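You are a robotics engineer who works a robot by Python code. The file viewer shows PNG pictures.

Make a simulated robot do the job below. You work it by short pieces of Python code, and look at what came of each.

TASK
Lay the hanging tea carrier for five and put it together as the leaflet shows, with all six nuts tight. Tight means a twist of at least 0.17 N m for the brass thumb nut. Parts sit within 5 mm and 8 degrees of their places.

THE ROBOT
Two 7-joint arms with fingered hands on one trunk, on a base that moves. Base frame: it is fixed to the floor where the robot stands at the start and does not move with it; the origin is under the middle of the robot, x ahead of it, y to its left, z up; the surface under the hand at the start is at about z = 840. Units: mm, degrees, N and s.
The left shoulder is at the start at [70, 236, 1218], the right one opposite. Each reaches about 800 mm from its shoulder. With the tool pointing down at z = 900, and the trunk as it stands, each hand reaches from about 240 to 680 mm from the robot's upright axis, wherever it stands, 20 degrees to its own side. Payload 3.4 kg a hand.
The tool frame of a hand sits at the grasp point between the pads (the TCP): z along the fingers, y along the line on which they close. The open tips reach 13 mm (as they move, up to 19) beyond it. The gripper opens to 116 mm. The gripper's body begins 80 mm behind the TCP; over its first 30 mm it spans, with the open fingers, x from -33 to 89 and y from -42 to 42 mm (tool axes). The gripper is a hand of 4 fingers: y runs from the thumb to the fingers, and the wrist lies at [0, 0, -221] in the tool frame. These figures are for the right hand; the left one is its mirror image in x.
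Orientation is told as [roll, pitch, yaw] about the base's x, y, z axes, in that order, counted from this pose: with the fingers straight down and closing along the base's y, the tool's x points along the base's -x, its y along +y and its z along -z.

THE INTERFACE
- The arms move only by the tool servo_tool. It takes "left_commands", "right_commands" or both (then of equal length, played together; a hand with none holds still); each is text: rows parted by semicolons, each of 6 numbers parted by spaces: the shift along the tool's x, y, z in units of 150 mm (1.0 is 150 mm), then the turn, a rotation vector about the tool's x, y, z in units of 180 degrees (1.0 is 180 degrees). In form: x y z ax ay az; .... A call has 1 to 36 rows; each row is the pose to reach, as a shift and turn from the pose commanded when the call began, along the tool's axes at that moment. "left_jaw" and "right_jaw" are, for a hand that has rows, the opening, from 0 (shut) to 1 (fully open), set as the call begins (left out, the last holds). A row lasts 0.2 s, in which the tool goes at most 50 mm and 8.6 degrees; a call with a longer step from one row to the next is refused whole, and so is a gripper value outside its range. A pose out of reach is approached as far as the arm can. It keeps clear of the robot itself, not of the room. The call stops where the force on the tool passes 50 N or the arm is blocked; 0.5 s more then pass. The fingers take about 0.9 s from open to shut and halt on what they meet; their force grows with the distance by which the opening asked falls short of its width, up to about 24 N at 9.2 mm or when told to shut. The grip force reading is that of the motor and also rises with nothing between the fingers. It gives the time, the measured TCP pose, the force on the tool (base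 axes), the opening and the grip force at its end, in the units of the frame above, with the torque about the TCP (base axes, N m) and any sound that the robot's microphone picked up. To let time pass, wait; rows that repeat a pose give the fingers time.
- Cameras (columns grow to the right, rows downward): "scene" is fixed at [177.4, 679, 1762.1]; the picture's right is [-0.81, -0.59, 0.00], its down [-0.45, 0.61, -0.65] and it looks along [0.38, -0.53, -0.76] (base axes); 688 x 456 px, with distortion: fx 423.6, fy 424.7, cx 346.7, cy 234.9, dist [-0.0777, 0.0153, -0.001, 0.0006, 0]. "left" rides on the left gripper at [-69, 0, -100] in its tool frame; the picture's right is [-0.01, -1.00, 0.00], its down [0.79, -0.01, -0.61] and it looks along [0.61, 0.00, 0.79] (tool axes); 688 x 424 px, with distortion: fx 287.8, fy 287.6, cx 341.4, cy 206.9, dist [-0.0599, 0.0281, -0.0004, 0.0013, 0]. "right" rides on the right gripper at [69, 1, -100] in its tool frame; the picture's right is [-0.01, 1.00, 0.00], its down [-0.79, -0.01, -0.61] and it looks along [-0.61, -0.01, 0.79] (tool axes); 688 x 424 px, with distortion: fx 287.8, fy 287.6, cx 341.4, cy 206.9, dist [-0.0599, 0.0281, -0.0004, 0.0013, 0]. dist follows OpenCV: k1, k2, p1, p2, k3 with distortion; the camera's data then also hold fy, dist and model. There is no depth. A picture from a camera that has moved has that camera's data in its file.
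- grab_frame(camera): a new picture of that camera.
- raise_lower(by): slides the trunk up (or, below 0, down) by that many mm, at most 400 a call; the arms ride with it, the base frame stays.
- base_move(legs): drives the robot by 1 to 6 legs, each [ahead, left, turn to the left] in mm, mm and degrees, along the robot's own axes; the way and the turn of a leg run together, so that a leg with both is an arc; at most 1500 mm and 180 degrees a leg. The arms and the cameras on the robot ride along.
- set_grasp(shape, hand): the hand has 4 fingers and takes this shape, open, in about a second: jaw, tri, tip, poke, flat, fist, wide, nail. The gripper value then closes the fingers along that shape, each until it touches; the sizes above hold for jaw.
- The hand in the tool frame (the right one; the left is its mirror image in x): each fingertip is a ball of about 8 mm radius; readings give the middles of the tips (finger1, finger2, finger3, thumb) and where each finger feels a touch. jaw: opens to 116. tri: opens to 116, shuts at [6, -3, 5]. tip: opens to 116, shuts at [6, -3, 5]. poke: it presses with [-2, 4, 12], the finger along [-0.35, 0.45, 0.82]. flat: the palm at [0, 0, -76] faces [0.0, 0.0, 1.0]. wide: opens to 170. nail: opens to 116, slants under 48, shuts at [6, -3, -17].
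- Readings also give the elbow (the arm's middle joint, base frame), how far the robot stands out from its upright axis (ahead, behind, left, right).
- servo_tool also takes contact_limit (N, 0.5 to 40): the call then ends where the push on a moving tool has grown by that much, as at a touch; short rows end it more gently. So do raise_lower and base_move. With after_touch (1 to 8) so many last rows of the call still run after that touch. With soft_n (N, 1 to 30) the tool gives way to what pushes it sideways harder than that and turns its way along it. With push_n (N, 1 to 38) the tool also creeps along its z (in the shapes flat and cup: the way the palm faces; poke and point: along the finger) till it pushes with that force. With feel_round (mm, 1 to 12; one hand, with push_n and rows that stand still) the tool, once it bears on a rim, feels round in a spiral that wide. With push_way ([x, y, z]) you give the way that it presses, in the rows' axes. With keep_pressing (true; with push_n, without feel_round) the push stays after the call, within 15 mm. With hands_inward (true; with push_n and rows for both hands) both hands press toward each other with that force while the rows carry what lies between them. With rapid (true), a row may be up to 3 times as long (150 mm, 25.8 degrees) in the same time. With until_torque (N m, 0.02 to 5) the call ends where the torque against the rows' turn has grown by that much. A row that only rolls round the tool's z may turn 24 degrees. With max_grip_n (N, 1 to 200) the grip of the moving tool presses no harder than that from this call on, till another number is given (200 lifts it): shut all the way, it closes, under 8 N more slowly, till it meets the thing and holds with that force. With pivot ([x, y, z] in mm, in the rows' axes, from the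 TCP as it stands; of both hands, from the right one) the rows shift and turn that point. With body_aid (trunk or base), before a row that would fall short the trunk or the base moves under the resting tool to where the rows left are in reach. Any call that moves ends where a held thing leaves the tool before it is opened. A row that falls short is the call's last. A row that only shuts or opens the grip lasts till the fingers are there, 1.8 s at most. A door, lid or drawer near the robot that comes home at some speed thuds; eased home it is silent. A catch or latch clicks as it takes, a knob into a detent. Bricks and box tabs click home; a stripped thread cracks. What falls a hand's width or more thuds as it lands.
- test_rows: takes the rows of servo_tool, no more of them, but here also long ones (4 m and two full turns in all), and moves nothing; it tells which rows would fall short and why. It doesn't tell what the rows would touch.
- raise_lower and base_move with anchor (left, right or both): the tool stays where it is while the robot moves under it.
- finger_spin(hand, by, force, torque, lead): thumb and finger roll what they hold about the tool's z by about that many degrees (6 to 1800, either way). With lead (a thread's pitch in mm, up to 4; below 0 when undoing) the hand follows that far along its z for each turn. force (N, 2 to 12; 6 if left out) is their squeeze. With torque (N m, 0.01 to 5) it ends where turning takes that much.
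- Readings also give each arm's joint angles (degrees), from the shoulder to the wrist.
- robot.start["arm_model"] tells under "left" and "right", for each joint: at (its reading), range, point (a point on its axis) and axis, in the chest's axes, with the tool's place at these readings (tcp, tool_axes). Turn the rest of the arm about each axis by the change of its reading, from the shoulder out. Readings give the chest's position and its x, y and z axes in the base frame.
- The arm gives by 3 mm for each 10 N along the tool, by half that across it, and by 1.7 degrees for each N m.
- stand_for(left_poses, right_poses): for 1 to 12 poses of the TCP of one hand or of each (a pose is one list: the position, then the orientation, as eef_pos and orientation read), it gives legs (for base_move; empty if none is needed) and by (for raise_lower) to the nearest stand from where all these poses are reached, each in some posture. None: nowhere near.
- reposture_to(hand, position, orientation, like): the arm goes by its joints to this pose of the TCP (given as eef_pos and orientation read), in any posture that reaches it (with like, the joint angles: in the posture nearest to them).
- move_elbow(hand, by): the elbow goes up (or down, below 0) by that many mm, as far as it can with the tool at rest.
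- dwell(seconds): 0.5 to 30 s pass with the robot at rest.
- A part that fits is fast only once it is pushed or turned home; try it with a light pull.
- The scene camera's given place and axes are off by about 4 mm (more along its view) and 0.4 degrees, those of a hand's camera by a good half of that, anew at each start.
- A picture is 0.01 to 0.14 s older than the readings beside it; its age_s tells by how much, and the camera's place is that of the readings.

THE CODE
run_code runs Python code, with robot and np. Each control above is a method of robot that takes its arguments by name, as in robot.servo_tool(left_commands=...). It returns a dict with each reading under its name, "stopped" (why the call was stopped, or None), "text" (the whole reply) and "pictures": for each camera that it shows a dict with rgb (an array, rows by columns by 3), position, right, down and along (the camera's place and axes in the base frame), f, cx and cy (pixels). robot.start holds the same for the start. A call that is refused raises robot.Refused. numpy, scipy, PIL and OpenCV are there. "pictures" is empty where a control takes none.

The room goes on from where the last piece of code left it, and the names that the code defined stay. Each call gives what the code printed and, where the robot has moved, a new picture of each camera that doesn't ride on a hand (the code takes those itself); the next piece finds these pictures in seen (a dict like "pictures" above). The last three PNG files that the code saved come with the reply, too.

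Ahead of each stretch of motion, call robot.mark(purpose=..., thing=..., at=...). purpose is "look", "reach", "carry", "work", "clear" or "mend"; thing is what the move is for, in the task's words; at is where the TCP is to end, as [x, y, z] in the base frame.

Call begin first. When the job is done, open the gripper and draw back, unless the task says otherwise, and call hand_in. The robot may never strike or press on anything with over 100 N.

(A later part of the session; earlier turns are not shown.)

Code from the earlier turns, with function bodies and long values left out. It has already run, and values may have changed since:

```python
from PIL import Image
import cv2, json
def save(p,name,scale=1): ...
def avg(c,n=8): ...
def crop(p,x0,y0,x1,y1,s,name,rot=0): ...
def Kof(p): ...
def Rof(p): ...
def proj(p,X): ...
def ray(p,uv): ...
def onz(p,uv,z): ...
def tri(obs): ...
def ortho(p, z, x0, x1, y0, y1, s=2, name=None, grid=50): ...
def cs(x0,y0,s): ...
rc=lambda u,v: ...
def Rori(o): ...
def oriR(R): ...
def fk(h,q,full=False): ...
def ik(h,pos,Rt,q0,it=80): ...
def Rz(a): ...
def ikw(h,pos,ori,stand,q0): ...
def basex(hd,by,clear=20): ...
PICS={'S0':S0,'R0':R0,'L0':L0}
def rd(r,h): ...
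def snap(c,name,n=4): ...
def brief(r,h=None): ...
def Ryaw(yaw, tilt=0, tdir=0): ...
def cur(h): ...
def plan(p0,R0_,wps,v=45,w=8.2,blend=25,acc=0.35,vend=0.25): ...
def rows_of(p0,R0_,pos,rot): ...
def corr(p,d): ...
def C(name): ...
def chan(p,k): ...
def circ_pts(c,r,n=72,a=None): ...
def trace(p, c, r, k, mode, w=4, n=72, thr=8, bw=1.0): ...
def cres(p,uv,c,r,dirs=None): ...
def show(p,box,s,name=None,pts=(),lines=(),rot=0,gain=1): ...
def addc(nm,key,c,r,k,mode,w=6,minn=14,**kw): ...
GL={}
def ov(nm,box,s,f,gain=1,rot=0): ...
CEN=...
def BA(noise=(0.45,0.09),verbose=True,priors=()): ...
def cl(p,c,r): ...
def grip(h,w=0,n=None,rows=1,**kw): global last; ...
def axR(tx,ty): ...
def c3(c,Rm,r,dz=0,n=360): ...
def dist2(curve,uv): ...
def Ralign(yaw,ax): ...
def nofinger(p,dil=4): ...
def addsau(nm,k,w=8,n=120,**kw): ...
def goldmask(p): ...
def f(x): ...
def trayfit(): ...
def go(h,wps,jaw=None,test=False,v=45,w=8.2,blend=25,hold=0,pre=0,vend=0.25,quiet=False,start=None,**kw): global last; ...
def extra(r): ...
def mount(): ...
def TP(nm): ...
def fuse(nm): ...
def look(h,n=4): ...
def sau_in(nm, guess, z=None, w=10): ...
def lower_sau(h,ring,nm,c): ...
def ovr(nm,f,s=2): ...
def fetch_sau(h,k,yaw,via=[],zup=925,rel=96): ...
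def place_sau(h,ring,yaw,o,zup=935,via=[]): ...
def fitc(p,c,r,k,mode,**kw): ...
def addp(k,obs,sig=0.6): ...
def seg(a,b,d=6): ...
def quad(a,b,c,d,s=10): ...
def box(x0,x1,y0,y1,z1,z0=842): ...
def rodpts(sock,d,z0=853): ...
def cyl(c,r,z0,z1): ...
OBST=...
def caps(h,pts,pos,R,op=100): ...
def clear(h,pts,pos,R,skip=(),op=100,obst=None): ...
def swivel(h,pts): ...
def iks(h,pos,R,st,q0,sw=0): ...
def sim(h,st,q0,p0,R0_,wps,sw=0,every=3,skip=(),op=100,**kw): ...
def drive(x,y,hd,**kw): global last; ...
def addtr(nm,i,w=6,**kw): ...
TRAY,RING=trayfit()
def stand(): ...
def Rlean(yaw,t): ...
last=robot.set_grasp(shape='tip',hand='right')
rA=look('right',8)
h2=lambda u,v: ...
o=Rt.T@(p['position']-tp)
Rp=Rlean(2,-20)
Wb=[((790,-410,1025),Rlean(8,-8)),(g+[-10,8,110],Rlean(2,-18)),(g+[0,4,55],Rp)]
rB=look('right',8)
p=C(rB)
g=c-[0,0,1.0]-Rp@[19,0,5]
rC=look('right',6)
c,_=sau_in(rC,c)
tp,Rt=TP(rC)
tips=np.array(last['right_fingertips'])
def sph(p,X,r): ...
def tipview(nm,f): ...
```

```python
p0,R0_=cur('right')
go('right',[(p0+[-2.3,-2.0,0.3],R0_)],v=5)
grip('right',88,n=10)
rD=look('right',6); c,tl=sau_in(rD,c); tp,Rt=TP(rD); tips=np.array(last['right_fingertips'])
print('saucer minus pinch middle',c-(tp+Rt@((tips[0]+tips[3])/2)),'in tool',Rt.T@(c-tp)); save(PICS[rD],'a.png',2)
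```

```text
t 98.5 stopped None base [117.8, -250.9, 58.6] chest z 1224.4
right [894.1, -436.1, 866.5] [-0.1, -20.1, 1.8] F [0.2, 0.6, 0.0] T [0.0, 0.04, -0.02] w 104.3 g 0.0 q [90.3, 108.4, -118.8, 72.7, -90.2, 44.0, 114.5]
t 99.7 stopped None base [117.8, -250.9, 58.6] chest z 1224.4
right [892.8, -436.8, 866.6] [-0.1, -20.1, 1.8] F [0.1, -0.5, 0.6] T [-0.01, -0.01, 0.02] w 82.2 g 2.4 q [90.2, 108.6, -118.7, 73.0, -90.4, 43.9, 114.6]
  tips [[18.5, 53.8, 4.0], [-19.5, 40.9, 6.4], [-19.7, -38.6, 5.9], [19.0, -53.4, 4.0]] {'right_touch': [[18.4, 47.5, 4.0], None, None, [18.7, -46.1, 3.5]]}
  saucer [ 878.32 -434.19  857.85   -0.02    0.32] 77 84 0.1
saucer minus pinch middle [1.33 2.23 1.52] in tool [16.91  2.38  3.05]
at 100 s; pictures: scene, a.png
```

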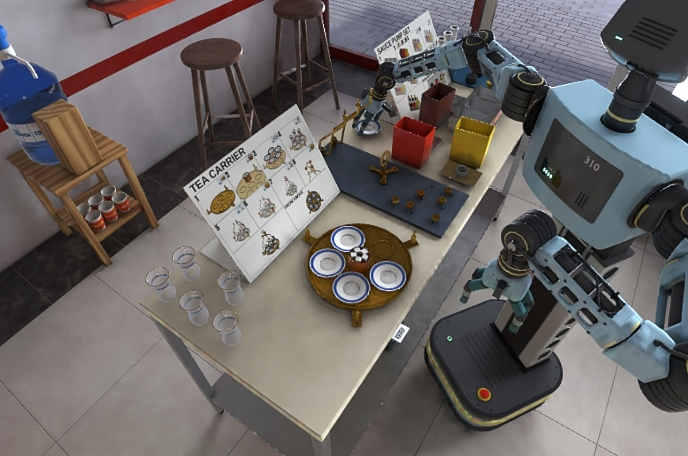

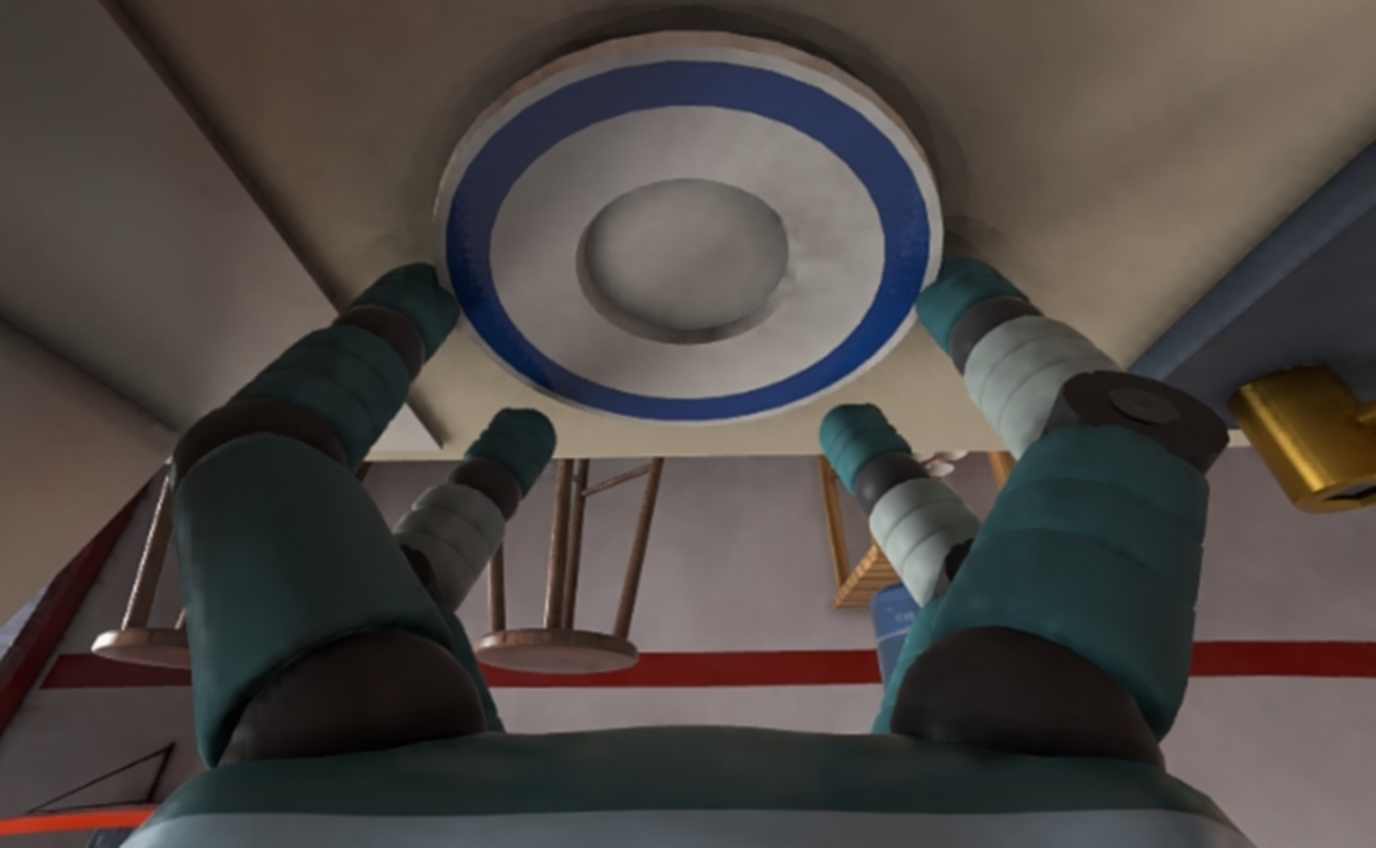

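```python
p0,R0_=cur('right'); robot.mark(purpose='carry',thing='fifth saucer',at=[526,14,870])
go('right',[(p0+[0,0,20],R0_),(p0+[-8,8,75],R0_)],v=22,blend=10)
rE=look('right',6); tp,Rt=TP(rE); g0=tp+Rt@[16.9,2.4,3]; c,tl=sau_in(rE,g0,z=g0[2]); o5=Rt.T@(c-tp); print('in tool',o5,last['right_fingertips'],last.get('right_touch')); save(PICS[rE],'a.png',2)
Rq=Rlean(75,-20); t=np.r_[RING[1],861.3]-Rq@o5; print(t)
Wc=[((860,-420,1010),Rlean(4,-20)),((790,-405,1035),Rlean(10,-20)),((690,-340,1035),Rlean(22,-20)),((590,-140,1000),Rlean(55,-20)),((t[0],t[1],945),Rq),(t+[0,0,22],Rq)]
q=sim('right',stand(),last['right_joint angles'],*cur('right'),Wc+[(t,Rq)],every=2,op=100,v=38,w=6)
go('right',Wc+[(t,Rq)],test=True,v=38,w=6);
```

```text
t 101.6 stopped None base [117.8, -250.9, 58.6] chest z 1225.5
right [885.1, -428.5, 943.3] [-0.1, -20.1, 1.8] F [0.3, -0.1, -1.1] T [-0.01, 0.0, 0.01] w 89.5 g 2.8 q [89.6, 115.9, -102.9, 82.6, -97.4, 58.5, 116.8]
  saucer [ 871.   -427.67  933.68    0.53    0.41] 104 100 0.11
in tool [17.08  1.9   3.55] [[18.7, 54.2, 4.9], [-18.4, 45.7, 5.7], [-18.8, -44.8, 6.0], [19.3, -53.3, 4.8]] [[17.3, 47.3, 3.5], None, None, [18.9, -46.3, 3.4]]
[531.81  27.76 870.48]
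0 [ 881. -427.  955.] 2 [ 101.  118. -106.   84. -104.   66.  116.] e 0.0 sw 0 [ 520. -534. 1197.] [(11, 'leaf2', 'prox'), (14, 'leaf2s', 'prox')]
2 [ 852. -418. 1011.] 5 [ 91. 123. -91.  94. -99.  71. 116.] e 0.0 sw 0 [ 499. -550. 1223.] [(27, 'leaf2', 'dist'), (29, 'leaf2s', 'dist')]
4 [ 784. -400. 1034.] 11 [ 88. 135. -86. 113. -97.  74. 117.] e 0.1 sw 0 [ 450. -573. 1233.] [(49, 'rod3', 'prox'), (50, 'red', 'dist')]
6 [ 721. -360. 1035.] 18 [ 88. 142. -86. 129. -97.  74. 119.] e 0.0 sw 0 [ 418. -582. 1233.] [(39, 'red', 'dist'), (54, 'rod3', 'dist')]
8 [ 673. -305. 1029.] 28 [ 88. 141. -87. 140. -98.  73. 122.] e 0.0 sw 0 [ 420. -582. 1232.] [(33, 'red', 'dist'), (74, 'hub', 'dist')]
10 [ 640. -239. 1017.] 39 [ 87. 131. -88. 144. -99.  72. 125.] e 6.0 sw 2 [ 469. -565. 1235.] [(49, 'red', 'dist'), (61, 'hub', 'dist')]
11 [ 623. -206. 1012.] 44 [  84.  123.  -87.  144. -100.   71.  127.] e 10.3 sw 3 [ 501. -548. 1239.] [(52, 'hub', 'dist'), (79, 'red', 'dist')]
12 [ 606. -173. 1006.] 50 [  81.  115.  -85.  144. -101.   71.  130.] e 11.4 sw 4 [ 532. -526. 1241.] [(51, 'hub', 'dist'), (104, 'rod2', 'prox')]
13 [ 591. -140.  999.] 55 [  79.  107.  -84.  144. -104.   70.  133.] e 8.5 sw 4 [ 560. -499. 1238.] [(65, 'hub', 'dist'), (120, 'rod1', 'prox')]
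14 [ 578. -106.  989.] 59 [  77.   99.  -85.  144. -110.   70.  138.] e 0.2 sw 3 [ 583. -471. 1231.] [(89, 'hub', 'dist'), (128, 'rod1', 'prox')]
16 [555. -38. 967.] 67 [  77.   82.  -88.  136. -114.   70.  140.] e 0.0 sw 1 [ 619. -396. 1211.] [(97, 'pot', 'dist'), (148, 'rod3', 'elbow')]
18 [533.  25. 938.] 75 [  75.   66.  -90.  125. -117.   68.  137.] e 0.0 sw 0 [ 629. -326. 1191.] [(58, 'pot', 'dist'), (101, 'rod3', 'elbow')]
20 [532.  28. 880.] 75 [  69.   63.  -94.  120. -125.   62.  139.] e 0.0 sw 1 [ 626. -316. 1171.] [(38, 'pot', 'dist'), (93, 'rod3', 'elbow')]
21 [532.  28. 870.] 75 [  68.   62.  -94.  119. -126.   61.  139.] e 0.2 sw 1 [ 625. -314. 1168.] [(38, 'pot', 'dist'), (92, 'rod3', 'elbow')]
22 rows right hand would fall short: row 11, 12, 13, 14, 15, 16, 17 (row 11: joint 4 at its end (1 is at the shoulder); short by 32.0 mm and 5.0 degrees; another posture of the arm reaches the last pose; with body_aid the robot looks for a place from which the rows are in reach)
right fingertips at the last pose, as now bent (base frame): [[476.0, 26.0, 860.0], [493.0, 59.0, 873.0], [581.0, 35.0, 873.0], [580.0, -2.0, 860.0]]
at 102 s; pictures: scene, a.png
```

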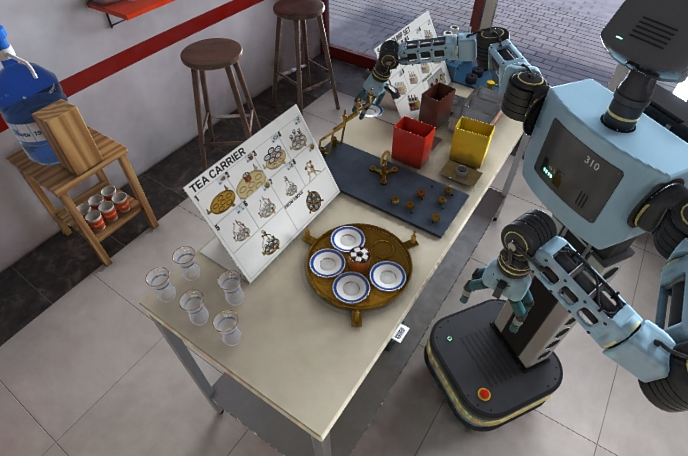

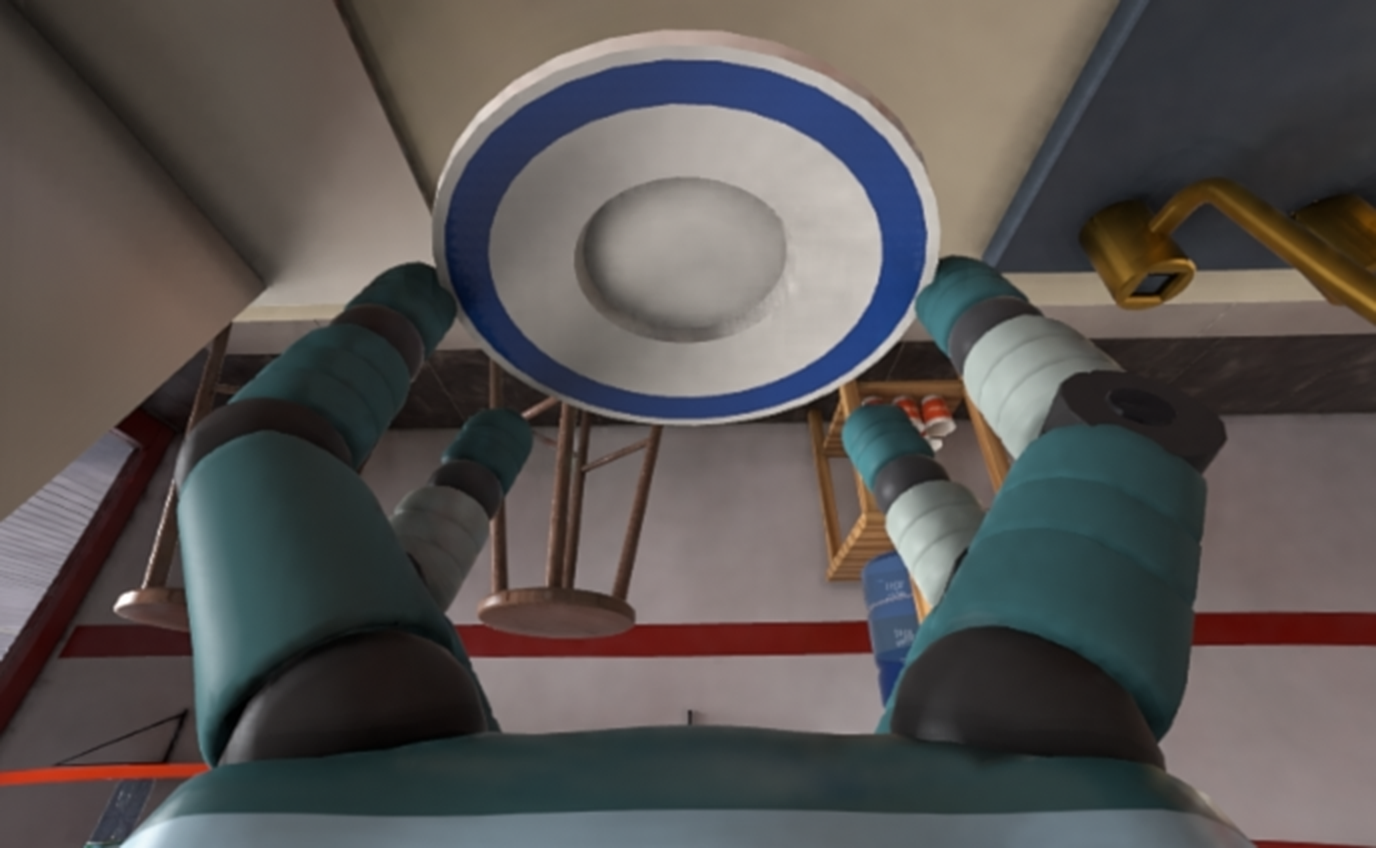

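```python
Wc=[((860,-420,1010),Rlean(4,-20)),((790,-405,1035),Rlean(8,-20)),((712,-345,1030),Rlean(14,-20)),((690,-220,1015),Rlean(25,-20)),((650,-100,995),Rlean(45,-20)),((t[0],t[1],945),Rq),(t+[0,0,22],Rq)]
q=sim('right',stand(),last['right_joint angles'],*cur('right'),Wc+[(t,Rq)],every=2,op=100,v=38,w=6)
go('right',Wc+[(t,Rq)],test=True,v=38,w=6);
```

```text
0 [ 880. -427.  956.] 2 [ 101.  118. -105.   84. -104.   66.  116.] e 0.0 sw 0 [ 520. -534. 1197.] [(11, 'leaf2', 'prox'), (14, 'leaf2s', 'prox')]
2 [ 851. -418. 1011.] 4 [ 91. 123. -91.  95. -99.  71. 117.] e 0.0 sw 0 [ 498. -550. 1223.] [(27, 'leaf2', 'dist'), (30, 'leaf2s', 'dist')]
4 [ 782. -398. 1034.] 9 [ 88. 135. -86. 114. -98.  74. 120.] e 0.1 sw 0 [ 450. -573. 1233.] [(47, 'rod3', 'prox'), (50, 'red', 'dist')]
6 [ 722. -352. 1031.] 13 [ 88. 139. -87. 130. -99.  75. 127.] e 0.0 sw 1 [ 428. -580. 1234.] [(35, 'red', 'dist'), (47, 'rod3', 'dist')]
8 [ 701. -281. 1022.] 20 [  89.  130.  -89.  135. -103.   76.  136.] e 0.1 sw 0 [ 469. -566. 1228.] [(27, 'red', 'dist'), (62, 'hub', 'dist')]
10 [ 686. -207. 1013.] 27 [  89.  117.  -90.  136. -106.   76.  142.] e 0.0 sw 1 [ 525. -532. 1228.] [(47, 'rod3', 'prox'), (53, 'hub', 'dist')]
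12 [ 662. -136. 1001.] 39 [  94.  103.  -97.  134. -109.   76.  142.] e 0.0 sw 0 [ 571. -487. 1219.] [(47, 'hub', 'dist'), (64, 'rod2', 'prox')]
14 [627. -75. 985.] 51 [ 128.   91. -135.  132. -111.   73.  142.] e 0.0 sw 1 [ 603. -436. 1219.] [(92, 'rod1', 'prox'), (94, 'hub', 'dist')]
16 [579. -24. 965.] 63 [  70.   79.  -80.  130. -114.   72.  140.] e 0.0 sw 0 [ 621. -385. 1203.] [(80, 'pot', 'dist'), (136, 'rod3', 'elbow')]
18 [534.  26. 938.] 74 [  75.   66.  -89.  125. -117.   69.  137.] e 0.0 sw -1 [ 629. -326. 1190.] [(57, 'pot', 'dist'), (101, 'rod3', 'elbow')]
20 [532.  28. 880.] 75 [  69.   63.  -93.  120. -125.   62.  139.] e 0.0 sw 1 [ 626. -316. 1170.] [(38, 'pot', 'dist'), (93, 'rod3', 'elbow')]
21 [532.  28. 870.] 75 [  68.   62.  -94.  119. -126.   61.  139.] e 0.2 sw 1 [ 625. -314. 1167.] [(38, 'pot', 'dist'), (92, 'rod3', 'elbow')]
22 rows every row is in reach
right fingertips at the last pose, as now bent (base frame): [[476.0, 26.0, 860.0], [493.0, 59.0, 873.0], [581.0, 35.0, 873.0], [580.0, -2.0, 860.0]]
at 102 s; pictures: scene
```

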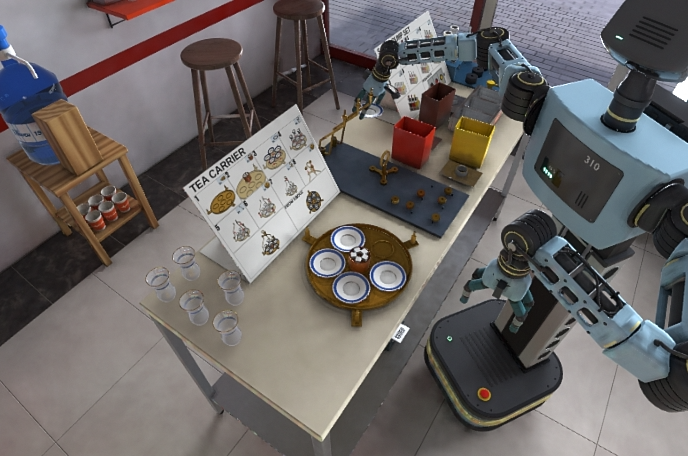

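```python
Wc=[((860,-420,1012),Rlean(4,-20)),((790,-405,1040),Rlean(8,-20)),((712,-345,1038),Rlean(14,-20)),((690,-220,1025),Rlean(25,-20)),((650,-100,1000),Rlean(45,-20)),((t[0],t[1],945),Rq),(t+[0,0,24],Rq)]
robot.mark(purpose='carry',thing='fifth saucer',at=t.tolist())
go('right',Wc,v=34,w=5.5)
rF=look('right',6); tp,Rt=TP(rF); g0=tp+Rt@o5; c,tl=sau_in(rF,g0,z=g0[2]); print('in tool',Rt.T@(c-tp),last['right_fingertips'],last.get('right_touch'),'off',c[:2]-RING[1])
for i in [0,2,3,4]: addtr(rF,i)
ovr(rF,'a.png')
```

```text
t 107.2 stopped None base [117.8, -250.9, 58.6] chest z 1219.8
right [531.9, 27.8, 896.0] [0.2, -20.4, 74.7] F [-0.2, 0.0, -0.8] T [0.04, 0.0, 0.04] w 84.2 g 3.1 q [78.2, 64.3, -99.4, 122.5, -121.3, 62.0, 140.0]
  saucer [525.9   13.89 885.77   0.02   2.11] 42 58 0.11
in tool [17.28  1.87  4.27] [[18.7, 54.2, 4.9], [-18.8, 46.0, 5.1], [-18.7, -45.0, 5.5], [19.2, -53.2, 3.2]] [[17.7, 48.0, 3.5], None, None, [19.2, -47.1, 6.4]] off [-0.23 -0.04]
R13 ('uo', 't0') [459.22  92.01 861.27] 45.35 38 0.14 
R13 ('ui', 't0') [459.15  92.06 859.05] 38.11 34 0.05 
R13 ('uo', 't2') [618.07  50.8  861.27] 45.35 39 0.14 
R13 ('ui', 't2') [618.14  50.89 859.05] 38.11 31 0.08 
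R13 ('uo', 't3') [611.87 150.72 861.27] 45.35 41 0.15 
R13 ('ui', 't3') [612.49 151.23 859.05] 38.11 45 0.06 
R13 ('uo', 't4') [517.09 176.49 861.27] 45.35 37 0.13 
R13 ('ui', 't4') [515.97 176.86 859.05] 38.11 40 0.04
at 107 s; pictures: scene, a.png
```

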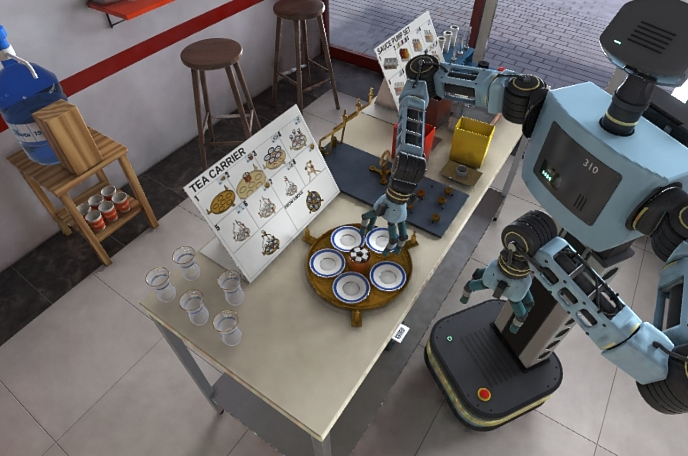

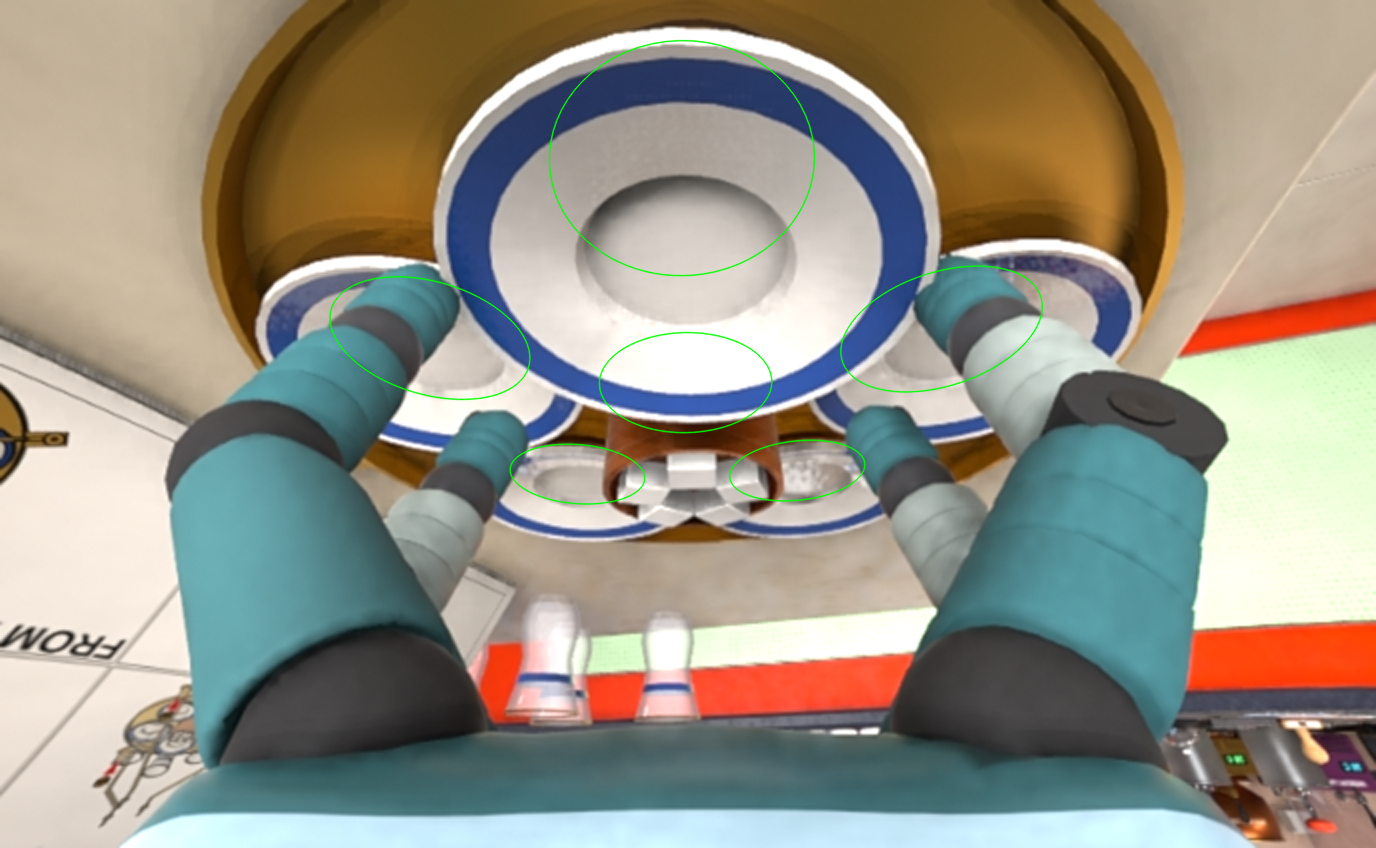

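```python
tp,Rt=TP(rF); t=tp+np.r_[RING[1]+[-1.6,0.7]-c[:2],861.0-c[2]]
go('right',[(t+[0,0,12],Rt),(t-[0,0,3],Rt)],v=5,blend=2,start=(tp,Rt),contact_limit=2.5)
rG=look('right',6); c,tl=sau_in(rG,RING[1],z=861.3); print(last['right_fingertips'],last.get('right_touch'),'off',c[:2]-RING[1])
for i in [0,2]: addtr(rG,i)
ovr(rG,'a.png')
```

```text
t 108.5 stopped stopped in row 5 (right hand): the held thing left the tool; the commanded pose is now the measured one base [117.8, -250.9, 58.6] chest z 1219.8
right [530.1, 28.0, 888.9] [0.2, -20.4, 74.8] F [1.2, 0.5, 0.0] T [0.01, -0.02, -0.03] w 87.5 g 0.0 q [76.9, 63.7, -99.4, 121.8, -122.5, 61.3, 140.3]
  saucer [522.81  14.11 862.    -0.25  -0.12] 112 120 0.09
[[18.6, 52.1, 3.5], [-18.9, 52.6, 4.0], [-19.5, -51.8, 5.1], [19.4, -51.8, 4.9]] None off [-3.32  0.18]
R14 ('uo', 't0') [458.39  91.95 861.27] 45.35 60 0.15 
R14 ('ui', 't0') [458.4   91.9  859.05] 38.11 51 0.25 
R14 ('uo', 't2') [617.69  50.78 861.27] 45.35 57 0.15 
R14 ('ui', 't2') [617.66  51.15 859.05] 38.11 40 0.05
at 109 s; pictures: scene, a.png
```

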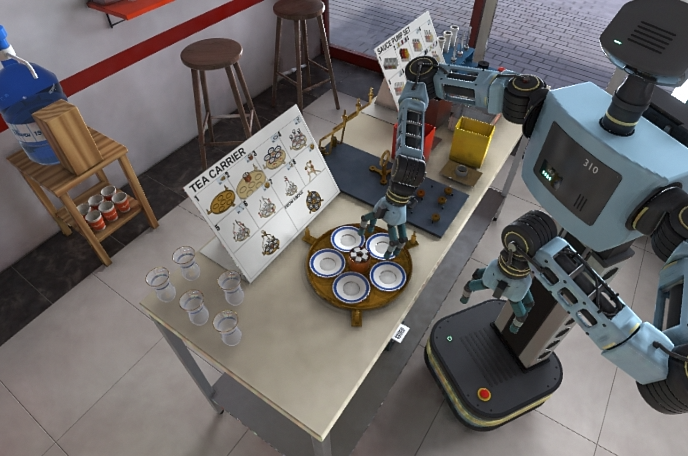

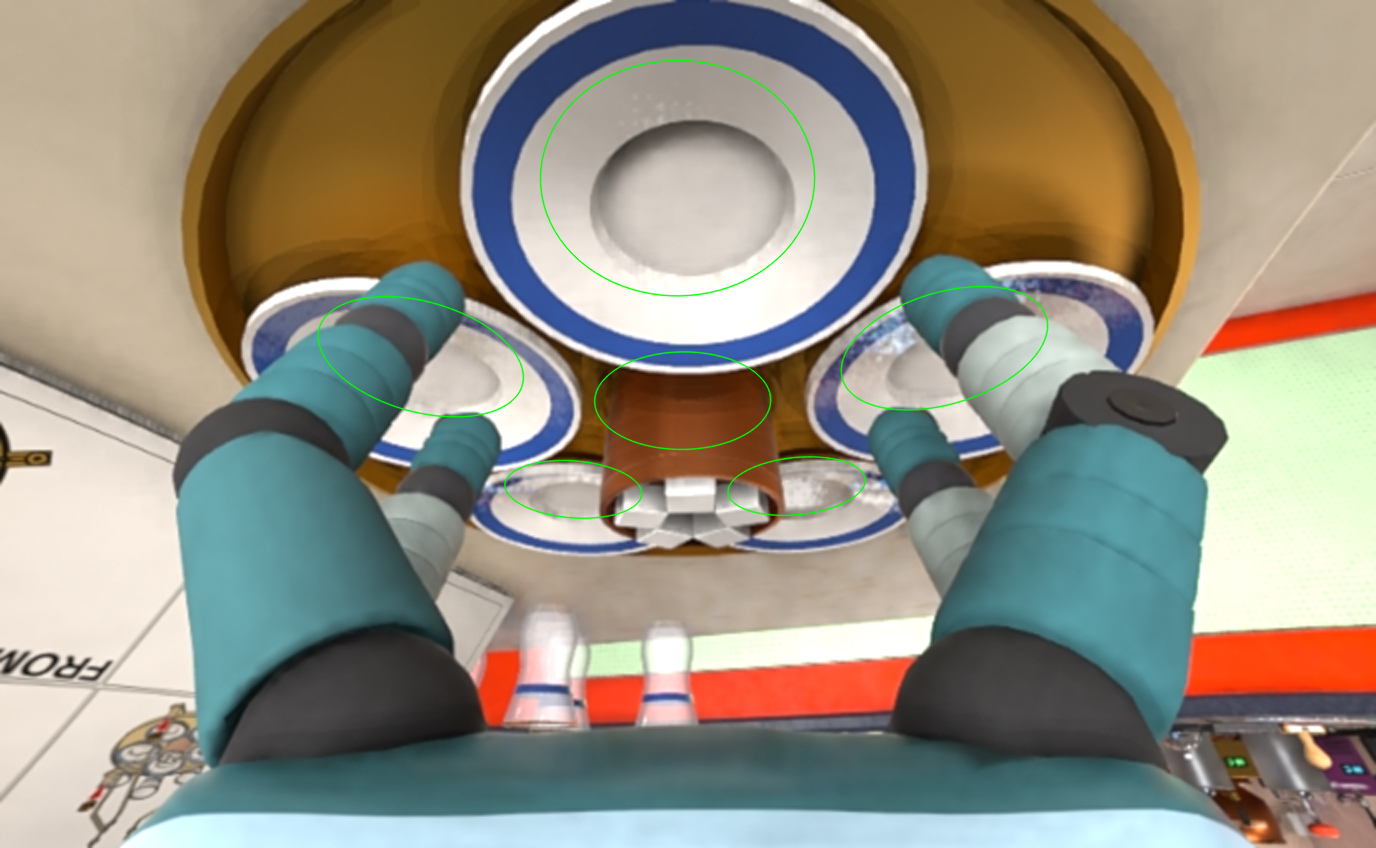

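```python
p0,R0_=cur('right')
robot.mark(purpose='clear',thing='fifth saucer',at=[500,-10,1020])
go('right',[(p0+[0,0,40],R0_),((500,-10,1020),Ryaw(70))])
rH=look('right',6); sn=look('scene',8); save(PICS[rH],'a.png',2); print(rH,sn)
for i in range(5): addtr(rH,i); addc(sn,('um','t%d'%i),(*CEN['t%d'%i],859.8),41.5,'blue','ridge',w=3,thr=15)
addtr(rG,1)
ims=[ortho(C(sn),z,-200,550,-650,150,1.0) for z in (235,190)]
for im,z in zip(ims,(235,190)):
    a=np.linspace(0,2*np.pi,200); pts=np.c_[105*np.sign(np.cos(a))+122*np.cos(a),105*np.sign(np.sin(a))+122*np.sin(a)]@Rz(58.6)[:2,:2].T+[117.8,-250.9]
    cv2.polylines(im,[np.int32(np.c_[150-pts[:,1],550-pts[:,0]])],True,(255,0,0),1)
Image.fromarray(np.hstack(ims)).save('b.png')
mount(); BA(verbose=('cal',),noise=(0.5,0.09)); TRAY,RING=trayfit(); print([ (CEN['t%d'%i]-RING[i]).round(1).tolist() for i in range(5)])
```

```text
t 110.9 stopped None base [117.8, -250.9, 58.6] chest z 1219.8
right [499.9, -11.2, 1019.2] [0.2, 0.0, 70.0] F [0.0, 0.9, 0.6] T [0.0, -0.03, 0.0] w 87.8 g 0.1 q [92.6, 59.2, -88.6, 121.4, -87.1, 92.2, 140.7]
R15 S10
R15 ('uo', 't0') [459.97  91.39 861.27] 45.35 105 0.4 
R15 ('ui', 't0') [460.15  91.01 859.05] 38.11 120 0.05 
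S10 ('um', 't0') [460.76  91.48 859.8 ] 41.79 72 0.1 
R15 ('uo', 't1') [524.31  14.6  861.27] 45.35 120 0.44 
R15 ('ui', 't1') [524.18  14.32 859.05] 38.11 120 0.05 
S10 ('um', 't1') [524.96  14.28 859.8 ] 41.57 72 0.09 
R15 ('uo', 't2') [618.44  49.96 861.27] 45.35 83 0.34 
R15 ('ui', 't2') [618.05  50.19 859.05] 38.11 90 0.05 
S10 ('um', 't2') [619.15  50.23 859.8 ] 41.55 65 0.09 
R15 ('uo', 't3') [612.13 149.5  861.27] 45.35 98 0.25 
R15 ('ui', 't3') [612.33 149.82 859.05] 38.11 98 0.14 
S10 ('um', 't3') [613.63 150.48 859.8 ] 41.74 72 0.1 
R15 ('uo', 't4') [516.63 175.2  861.27] 45.35 93 0.18 
R15 ('ui', 't4') [516.42 175.56 859.05] 38.11 92 0.05 
S10 ('um', 't4') [517.25 176.63 859.8 ] 41.9 72 0.09 
R14 ('uo', 't1') [522.92  14.52 861.27] 45.35 112 0.23 
R14 ('ui', 't1') [522.92  14.63 859.05] 38.11 120 0.36 
('cal', 'left') [-0.87  1.21 -1.33  0.1   0.31  0.07] +- [0.2  0.5  0.65 0.03 0.04 0.05]
('cal', 'right') [1.08 0.29 1.48 0.15 0.18 0.31] +- [0.39 0.63 0.65 0.04 0.06 0.05]
('cal', 'scene') [ 0.18  4.28  0.75  0.44  0.44 -0.24] +- [1.21 1.02 1.05 0.04 0.06 0.05]
rms 0.74
[[-2.2, -0.8], [-1.3, 0.4], [-1.0, 0.4], [-1.5, 0.1], [-0.6, -0.0]]
at 111 s; pictures: scene, a.png, b.png
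```

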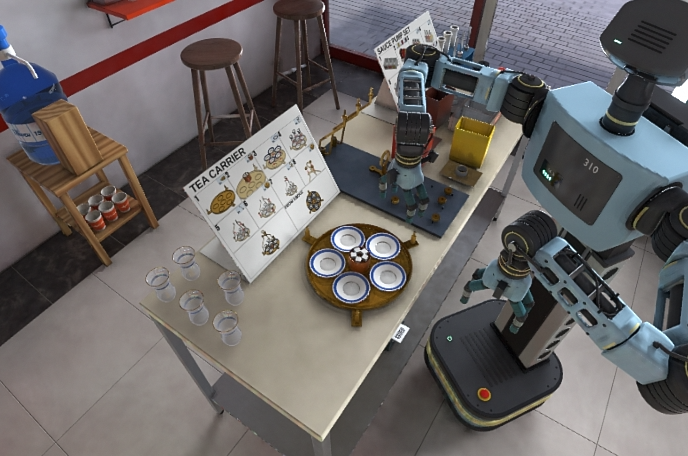

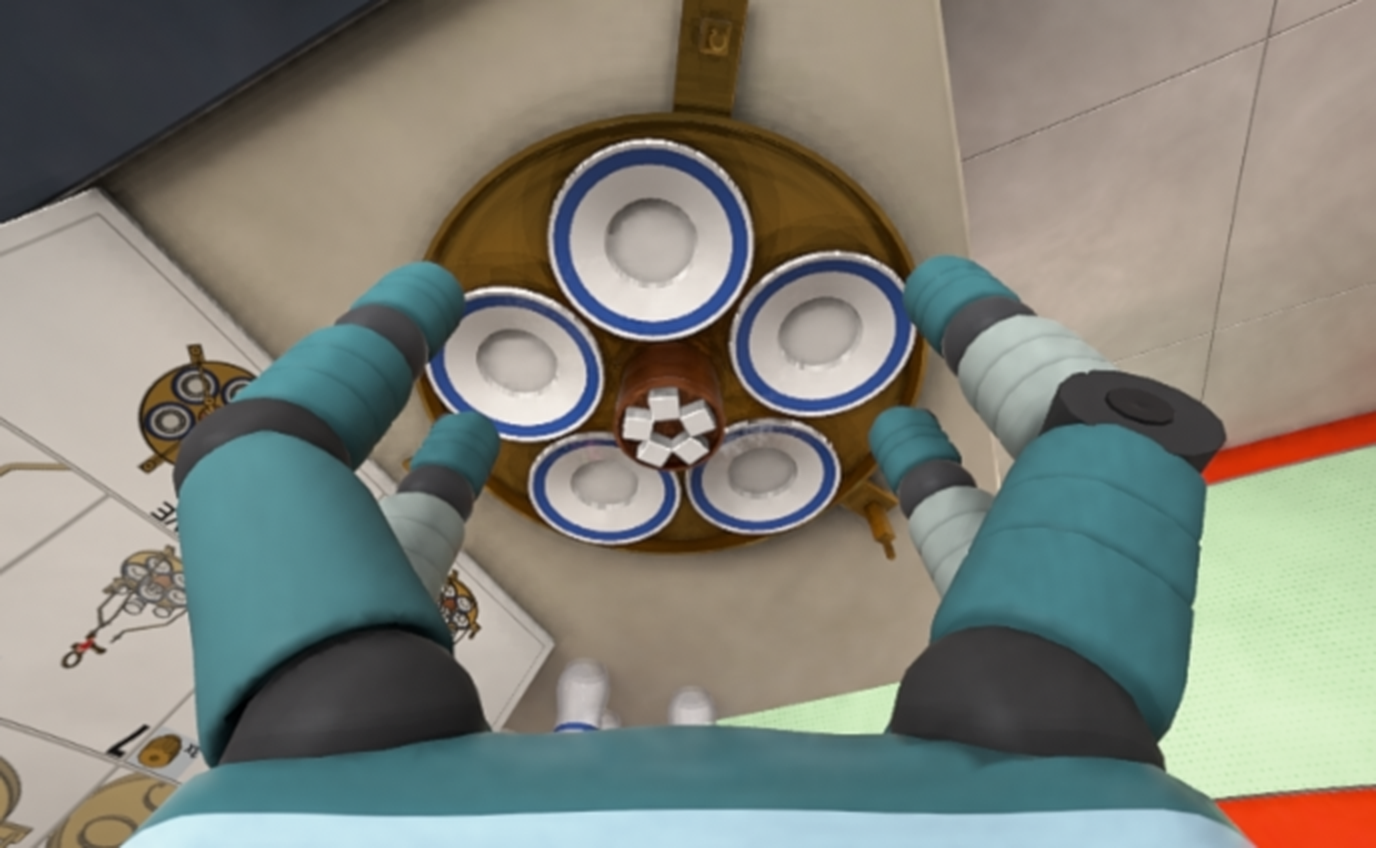

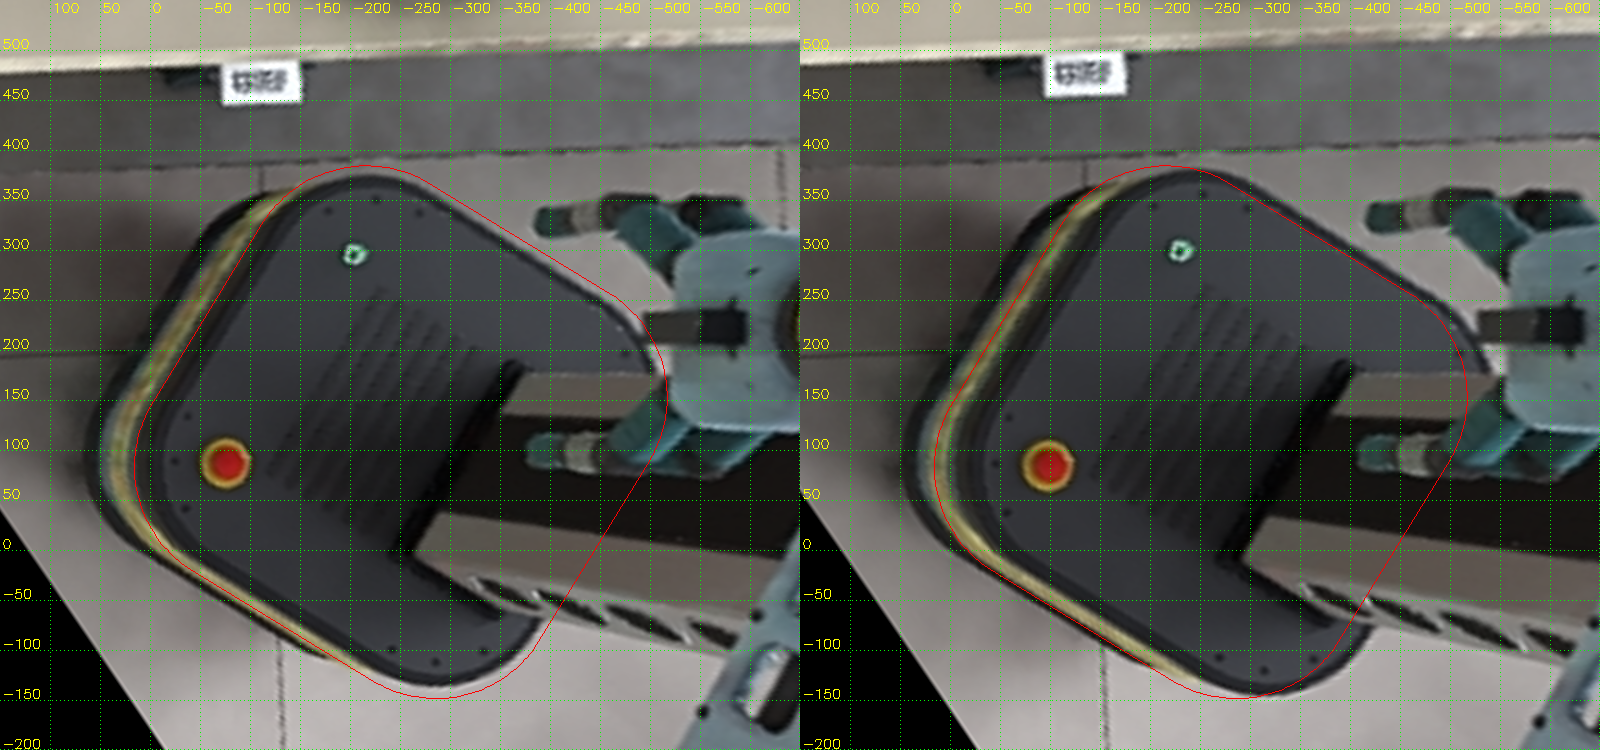

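```python
p=C('L2'); prof=[(926.6,28),(910,24),(900,21.5),(888,19.5),(866,22.5),(852,21),(842.5,17)]
a=show(p,(220,140,450,360),5,None,lines=[cl(p,(*CEN[k],z),r) for k in ['g1','g3'] for z,r in prof],rot=1)
p=C('R13'); b=show(p,(240,285,360,375),9,None,rot=1,lines=[proj(p,np.array([[*(CEN[k]+s*r*np.array([.93,-.37])),z] for z,r in prof])) for k in ['g1','g2'] for s in (1,-1)])
Image.fromarray(a).save('a.png'); Image.fromarray(b).save('b.png')
for nm in ['L10','R15']:
    k='s3' if nm=='L10' else 't1'
    for z in [846,848,850]:
        print(nm,z,fitc(C(nm),(*CEN[k],z+(0 if nm=='L10' else 4)),20,'gray','up',w=6,thr=5)[:2],CEN[k])
OBST['leaf1']=quad((742,317,845),(758,-103,845),(903,-97,1105),(892,321,1103)); OBST['leaf1s']=quad((748,317,845),(764,-103,845),(909,-97,1102),(898,321,1100))
stL=(85,340,-65,1220); q=last['left_joint angles']; p0=np.array([367,63,1021.]); R0_=Ryaw(-215)
for k,ring,Rg in [('g1',1,Ryaw(-260)),('g2',2,Ryaw(-260)),('g3',0,Ryaw(-260)),('g4',3,Ryaw(-265,7,10)),('g5',4,Ryaw(-265,8,-25))]:
    g=np.r_[CEN[k],915]; t=np.r_[CEN['t%d'%ring],923]; print(k)
    q=sim('left',stL,q,p0,R0_,[((p0[0],p0[1],975),R0_),((600,330,975),Ryaw(-250)),((g[0]-20,g[1]+15,975),Rg),(g+[0,0,40],Rg),(g,Rg)],every=4,skip=(k,),op=64)
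    OBST[k]=cyl(CEN[k]+[2000,0],28,850,935); p0=t; R0_=Rg
for k in GL: OBST[k]=cyl(CEN[k],28,843,927)
```

```text
L10 846 (array([543.74, 344.6 , 846.  ]), np.float64(21.254107479356176)) [543.7  344.62]
L10 848 (array([543.12, 344.01, 848.  ]), np.float64(20.98758308838369)) [543.7  344.62]
L10 850 (array([542.47, 343.42, 850.  ]), np.float64(20.7272357429217)) [543.7  344.62]
R15 846 (array([525.26,  14.  , 850.  ]), np.float64(21.59596705995404)) [524.82  14.03]
R15 848 (array([524.9 ,  13.35, 852.  ]), np.float64(21.442834202204086)) [524.82  14.03]
R15 850 (array([524.52,  12.67, 854.  ]), np.float64(21.28178319418927)) [524.82  14.03]
g1
0 [ 367.   63. 1006.] 145 [ 91.  50. -89. 126.  91. -91.  16.] e 0.0 sw 0 [ 584.  277. 1223.] [(149, 'pot', 'dist'), (259, 'leaf1', 'elbow')]
4 [457. 166. 975.] 132 [ 88.  84. -93. 141.  85. -87. -16.] e 0.0 sw 1 [ 596.  436. 1216.] [(93, 'pot', 'dist'), (249, 'g2', 'elbow')]
8 [570. 296. 975.] 114 [ 94. 123. -98. 139.  85. -88. -74.] e 0.0 sw -1 [ 498.  592. 1208.] [(116, 'g2', 'dist'), (148, 'pot', 'dist')]
12 [641. 451. 975.] 101 [  92.  145.  -95.  124.   86.  -88. -125.] e 0.0 sw 0 [ 402.  641. 1210.] [(65, 'g3', 'dist'), (66, 'g2', 'dist')]
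15 [666. 454. 915.] 100 [  97.  141. -107.  116.   79.  -81. -128.] e 0.2 sw 1 [ 424.  632. 1187.] [(21, 'g3', 'dist'), (40, 'g2', 'dist')]
g2
0 [525.  14. 938.] 100 [ 81.  56. -89. 100.  84. -84. -62.] e 0.0 sw 0 [ 593.  309. 1193.] [(42, 'pot', 'dist'), (197, 'leaf1', 'dist')]
4 [556. 144. 975.] 104 [ 83.  86. -87. 123.  87. -87. -63.] e 0.0 sw 1 [ 594.  445. 1216.] [(69, 'pot', 'dist'), (183, 'leaf1', 'dist')]
8 [597. 314. 975.] 109 [ 92. 125. -97. 135.  86. -88. -86.] e 0.2 sw 0 [ 489.  599. 1211.] [(141, 'leaf1', 'dist'), (147, 'leaf1s', 'dist')]
12 [738. 372. 952.] 100 [  98.  119. -103.  101.   85.  -86. -122.] e 0.0 sw 0 [ 514.  578. 1199.] [(33, 'g3', 'dist'), (37, 'leaf1', 'dist')]
14 [740. 370. 915.] 100 [ 103.  118. -112.   98.   82.  -81. -122.] e 0.2 sw 1 [ 518.  572. 1187.] [(30, 'g3', 'dist'), (30, 'leaf1', 'prox')]
g3
0 [619.  50. 938.] 100 [ 77.  65. -84.  92.  85. -84. -78.] e 0.0 sw 0 [ 600.  352. 1193.] [(35, 'pot', 'dist'), (113, 'leaf1', 'dist')]
4 [610. 180. 975.] 105 [ 104.   94. -108.  119.   87.  -87.  -75.] e 0.2 sw 1 [ 581.  482. 1214.] [(75, 'pot', 'dist'), (134, 'leaf1', 'dist')]
8 [617. 347. 975.] 109 [ 92. 130. -96. 131.  86. -88. -95.] e 0.0 sw 0 [ 468.  612. 1211.] [(125, 'leaf1', 'dist'), (131, 'leaf1s', 'dist')]
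12 [740. 467. 975.] 101 [  93.  130.  -95.   98.   88.  -87. -136.] e 0.0 sw 0 [ 471.  611. 1211.] [(80, 'g4', 'dist'), (99, 'g5', 'dist')]
15 [770. 463. 915.] 100 [ 102.  123. -108.   87.   84.  -81. -140.] e 0.2 sw 1 [ 497.  590. 1185.] [(33, 'g4', 'prox'), (57, 'g5', 'prox')]
g4
0 [461.  91. 938.] 100 [ 79.  67. -90. 125.  81. -84. -47.] e 0.0 sw 0 [ 601.  359. 1195.] [(36, 'pot', 'dist'), (232, 'leaf1', 'elbow')]
4 [528. 206. 975.] 105 [  96.  100. -101.  138.   86.  -87.  -62.] e 0.0 sw 0 [ 569.  507. 1213.] [(95, 'pot', 'dist'), (205, 'leaf1', 'dist')]
8 [628. 346. 975.] 108 [ 92. 129. -96. 129.  85. -87. -96.] e 0.0 sw 0 [ 474.  609. 1211.] [(116, 'leaf1', 'dist'), (122, 'leaf1s', 'dist')]
12 [780. 433. 975.] 100 [  93.  121.  -95.   93.   85.  -84. -133.] e 0.0 sw 1 [ 503.  588. 1212.] [(56, 'g5', 'dist'), (90, 'leaf1', 'prox')]
16 [889. 469. 926.] 95 [ 123.  103. -126.   50.   84.  -77. -160.] e 0.0 sw 0 [ 564.  513. 1185.] [(34, 'g5', 'dist'), (89, 'leaf1', 'back')]
17 [889. 469. 915.] 95 [ 128.  103. -131.   49.   83.  -75. -160.] e 0.0 sw 0 [ 564.  511. 1180.] [(34, 'g5', 'dist'), (89, 'leaf1', 'wrist')]
g5
0 [614. 150. 938.] 95 [ 48.  85. -58. 117.  76. -85. -78.] e 0.0 sw 1 [ 593.  448. 1199.] [(29, 'pot', 'dist'), (118, 'leaf1', 'dist')]
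4 [604. 283. 975.] 106 [ 93. 117. -98. 132.  84. -88. -84.] e 0.0 sw 0 [ 518.  575. 1211.] [(137, 'leaf1', 'dist'), (142, 'pot', 'dist')]
8 [729. 364. 975.] 103 [  94.  121.  -97.  107.   85.  -85. -116.] e 0.0 sw 0 [ 503.  588. 1208.] [(42, 'leaf1', 'dist'), (47, 'leaf1s', 'dist')]
12 [886. 388. 952.] 95 [ 120.   99. -122.   58.   88.  -77. -150.] e 0.0 sw 0 [ 572.  501. 1197.] [(18, 'leaf1', 'back'), (18, 'leaf1s', 'back')]
14 [889. 386. 915.] 95 [ 138.   99. -145.   54.   89.  -72. -152.] e 0.1 sw 3 [ 575.  491. 1186.] [(18, 'leaf1s', 'back'), (20, 'leaf1', 'back')]
at 111 s; pictures: a.png, b.png
```

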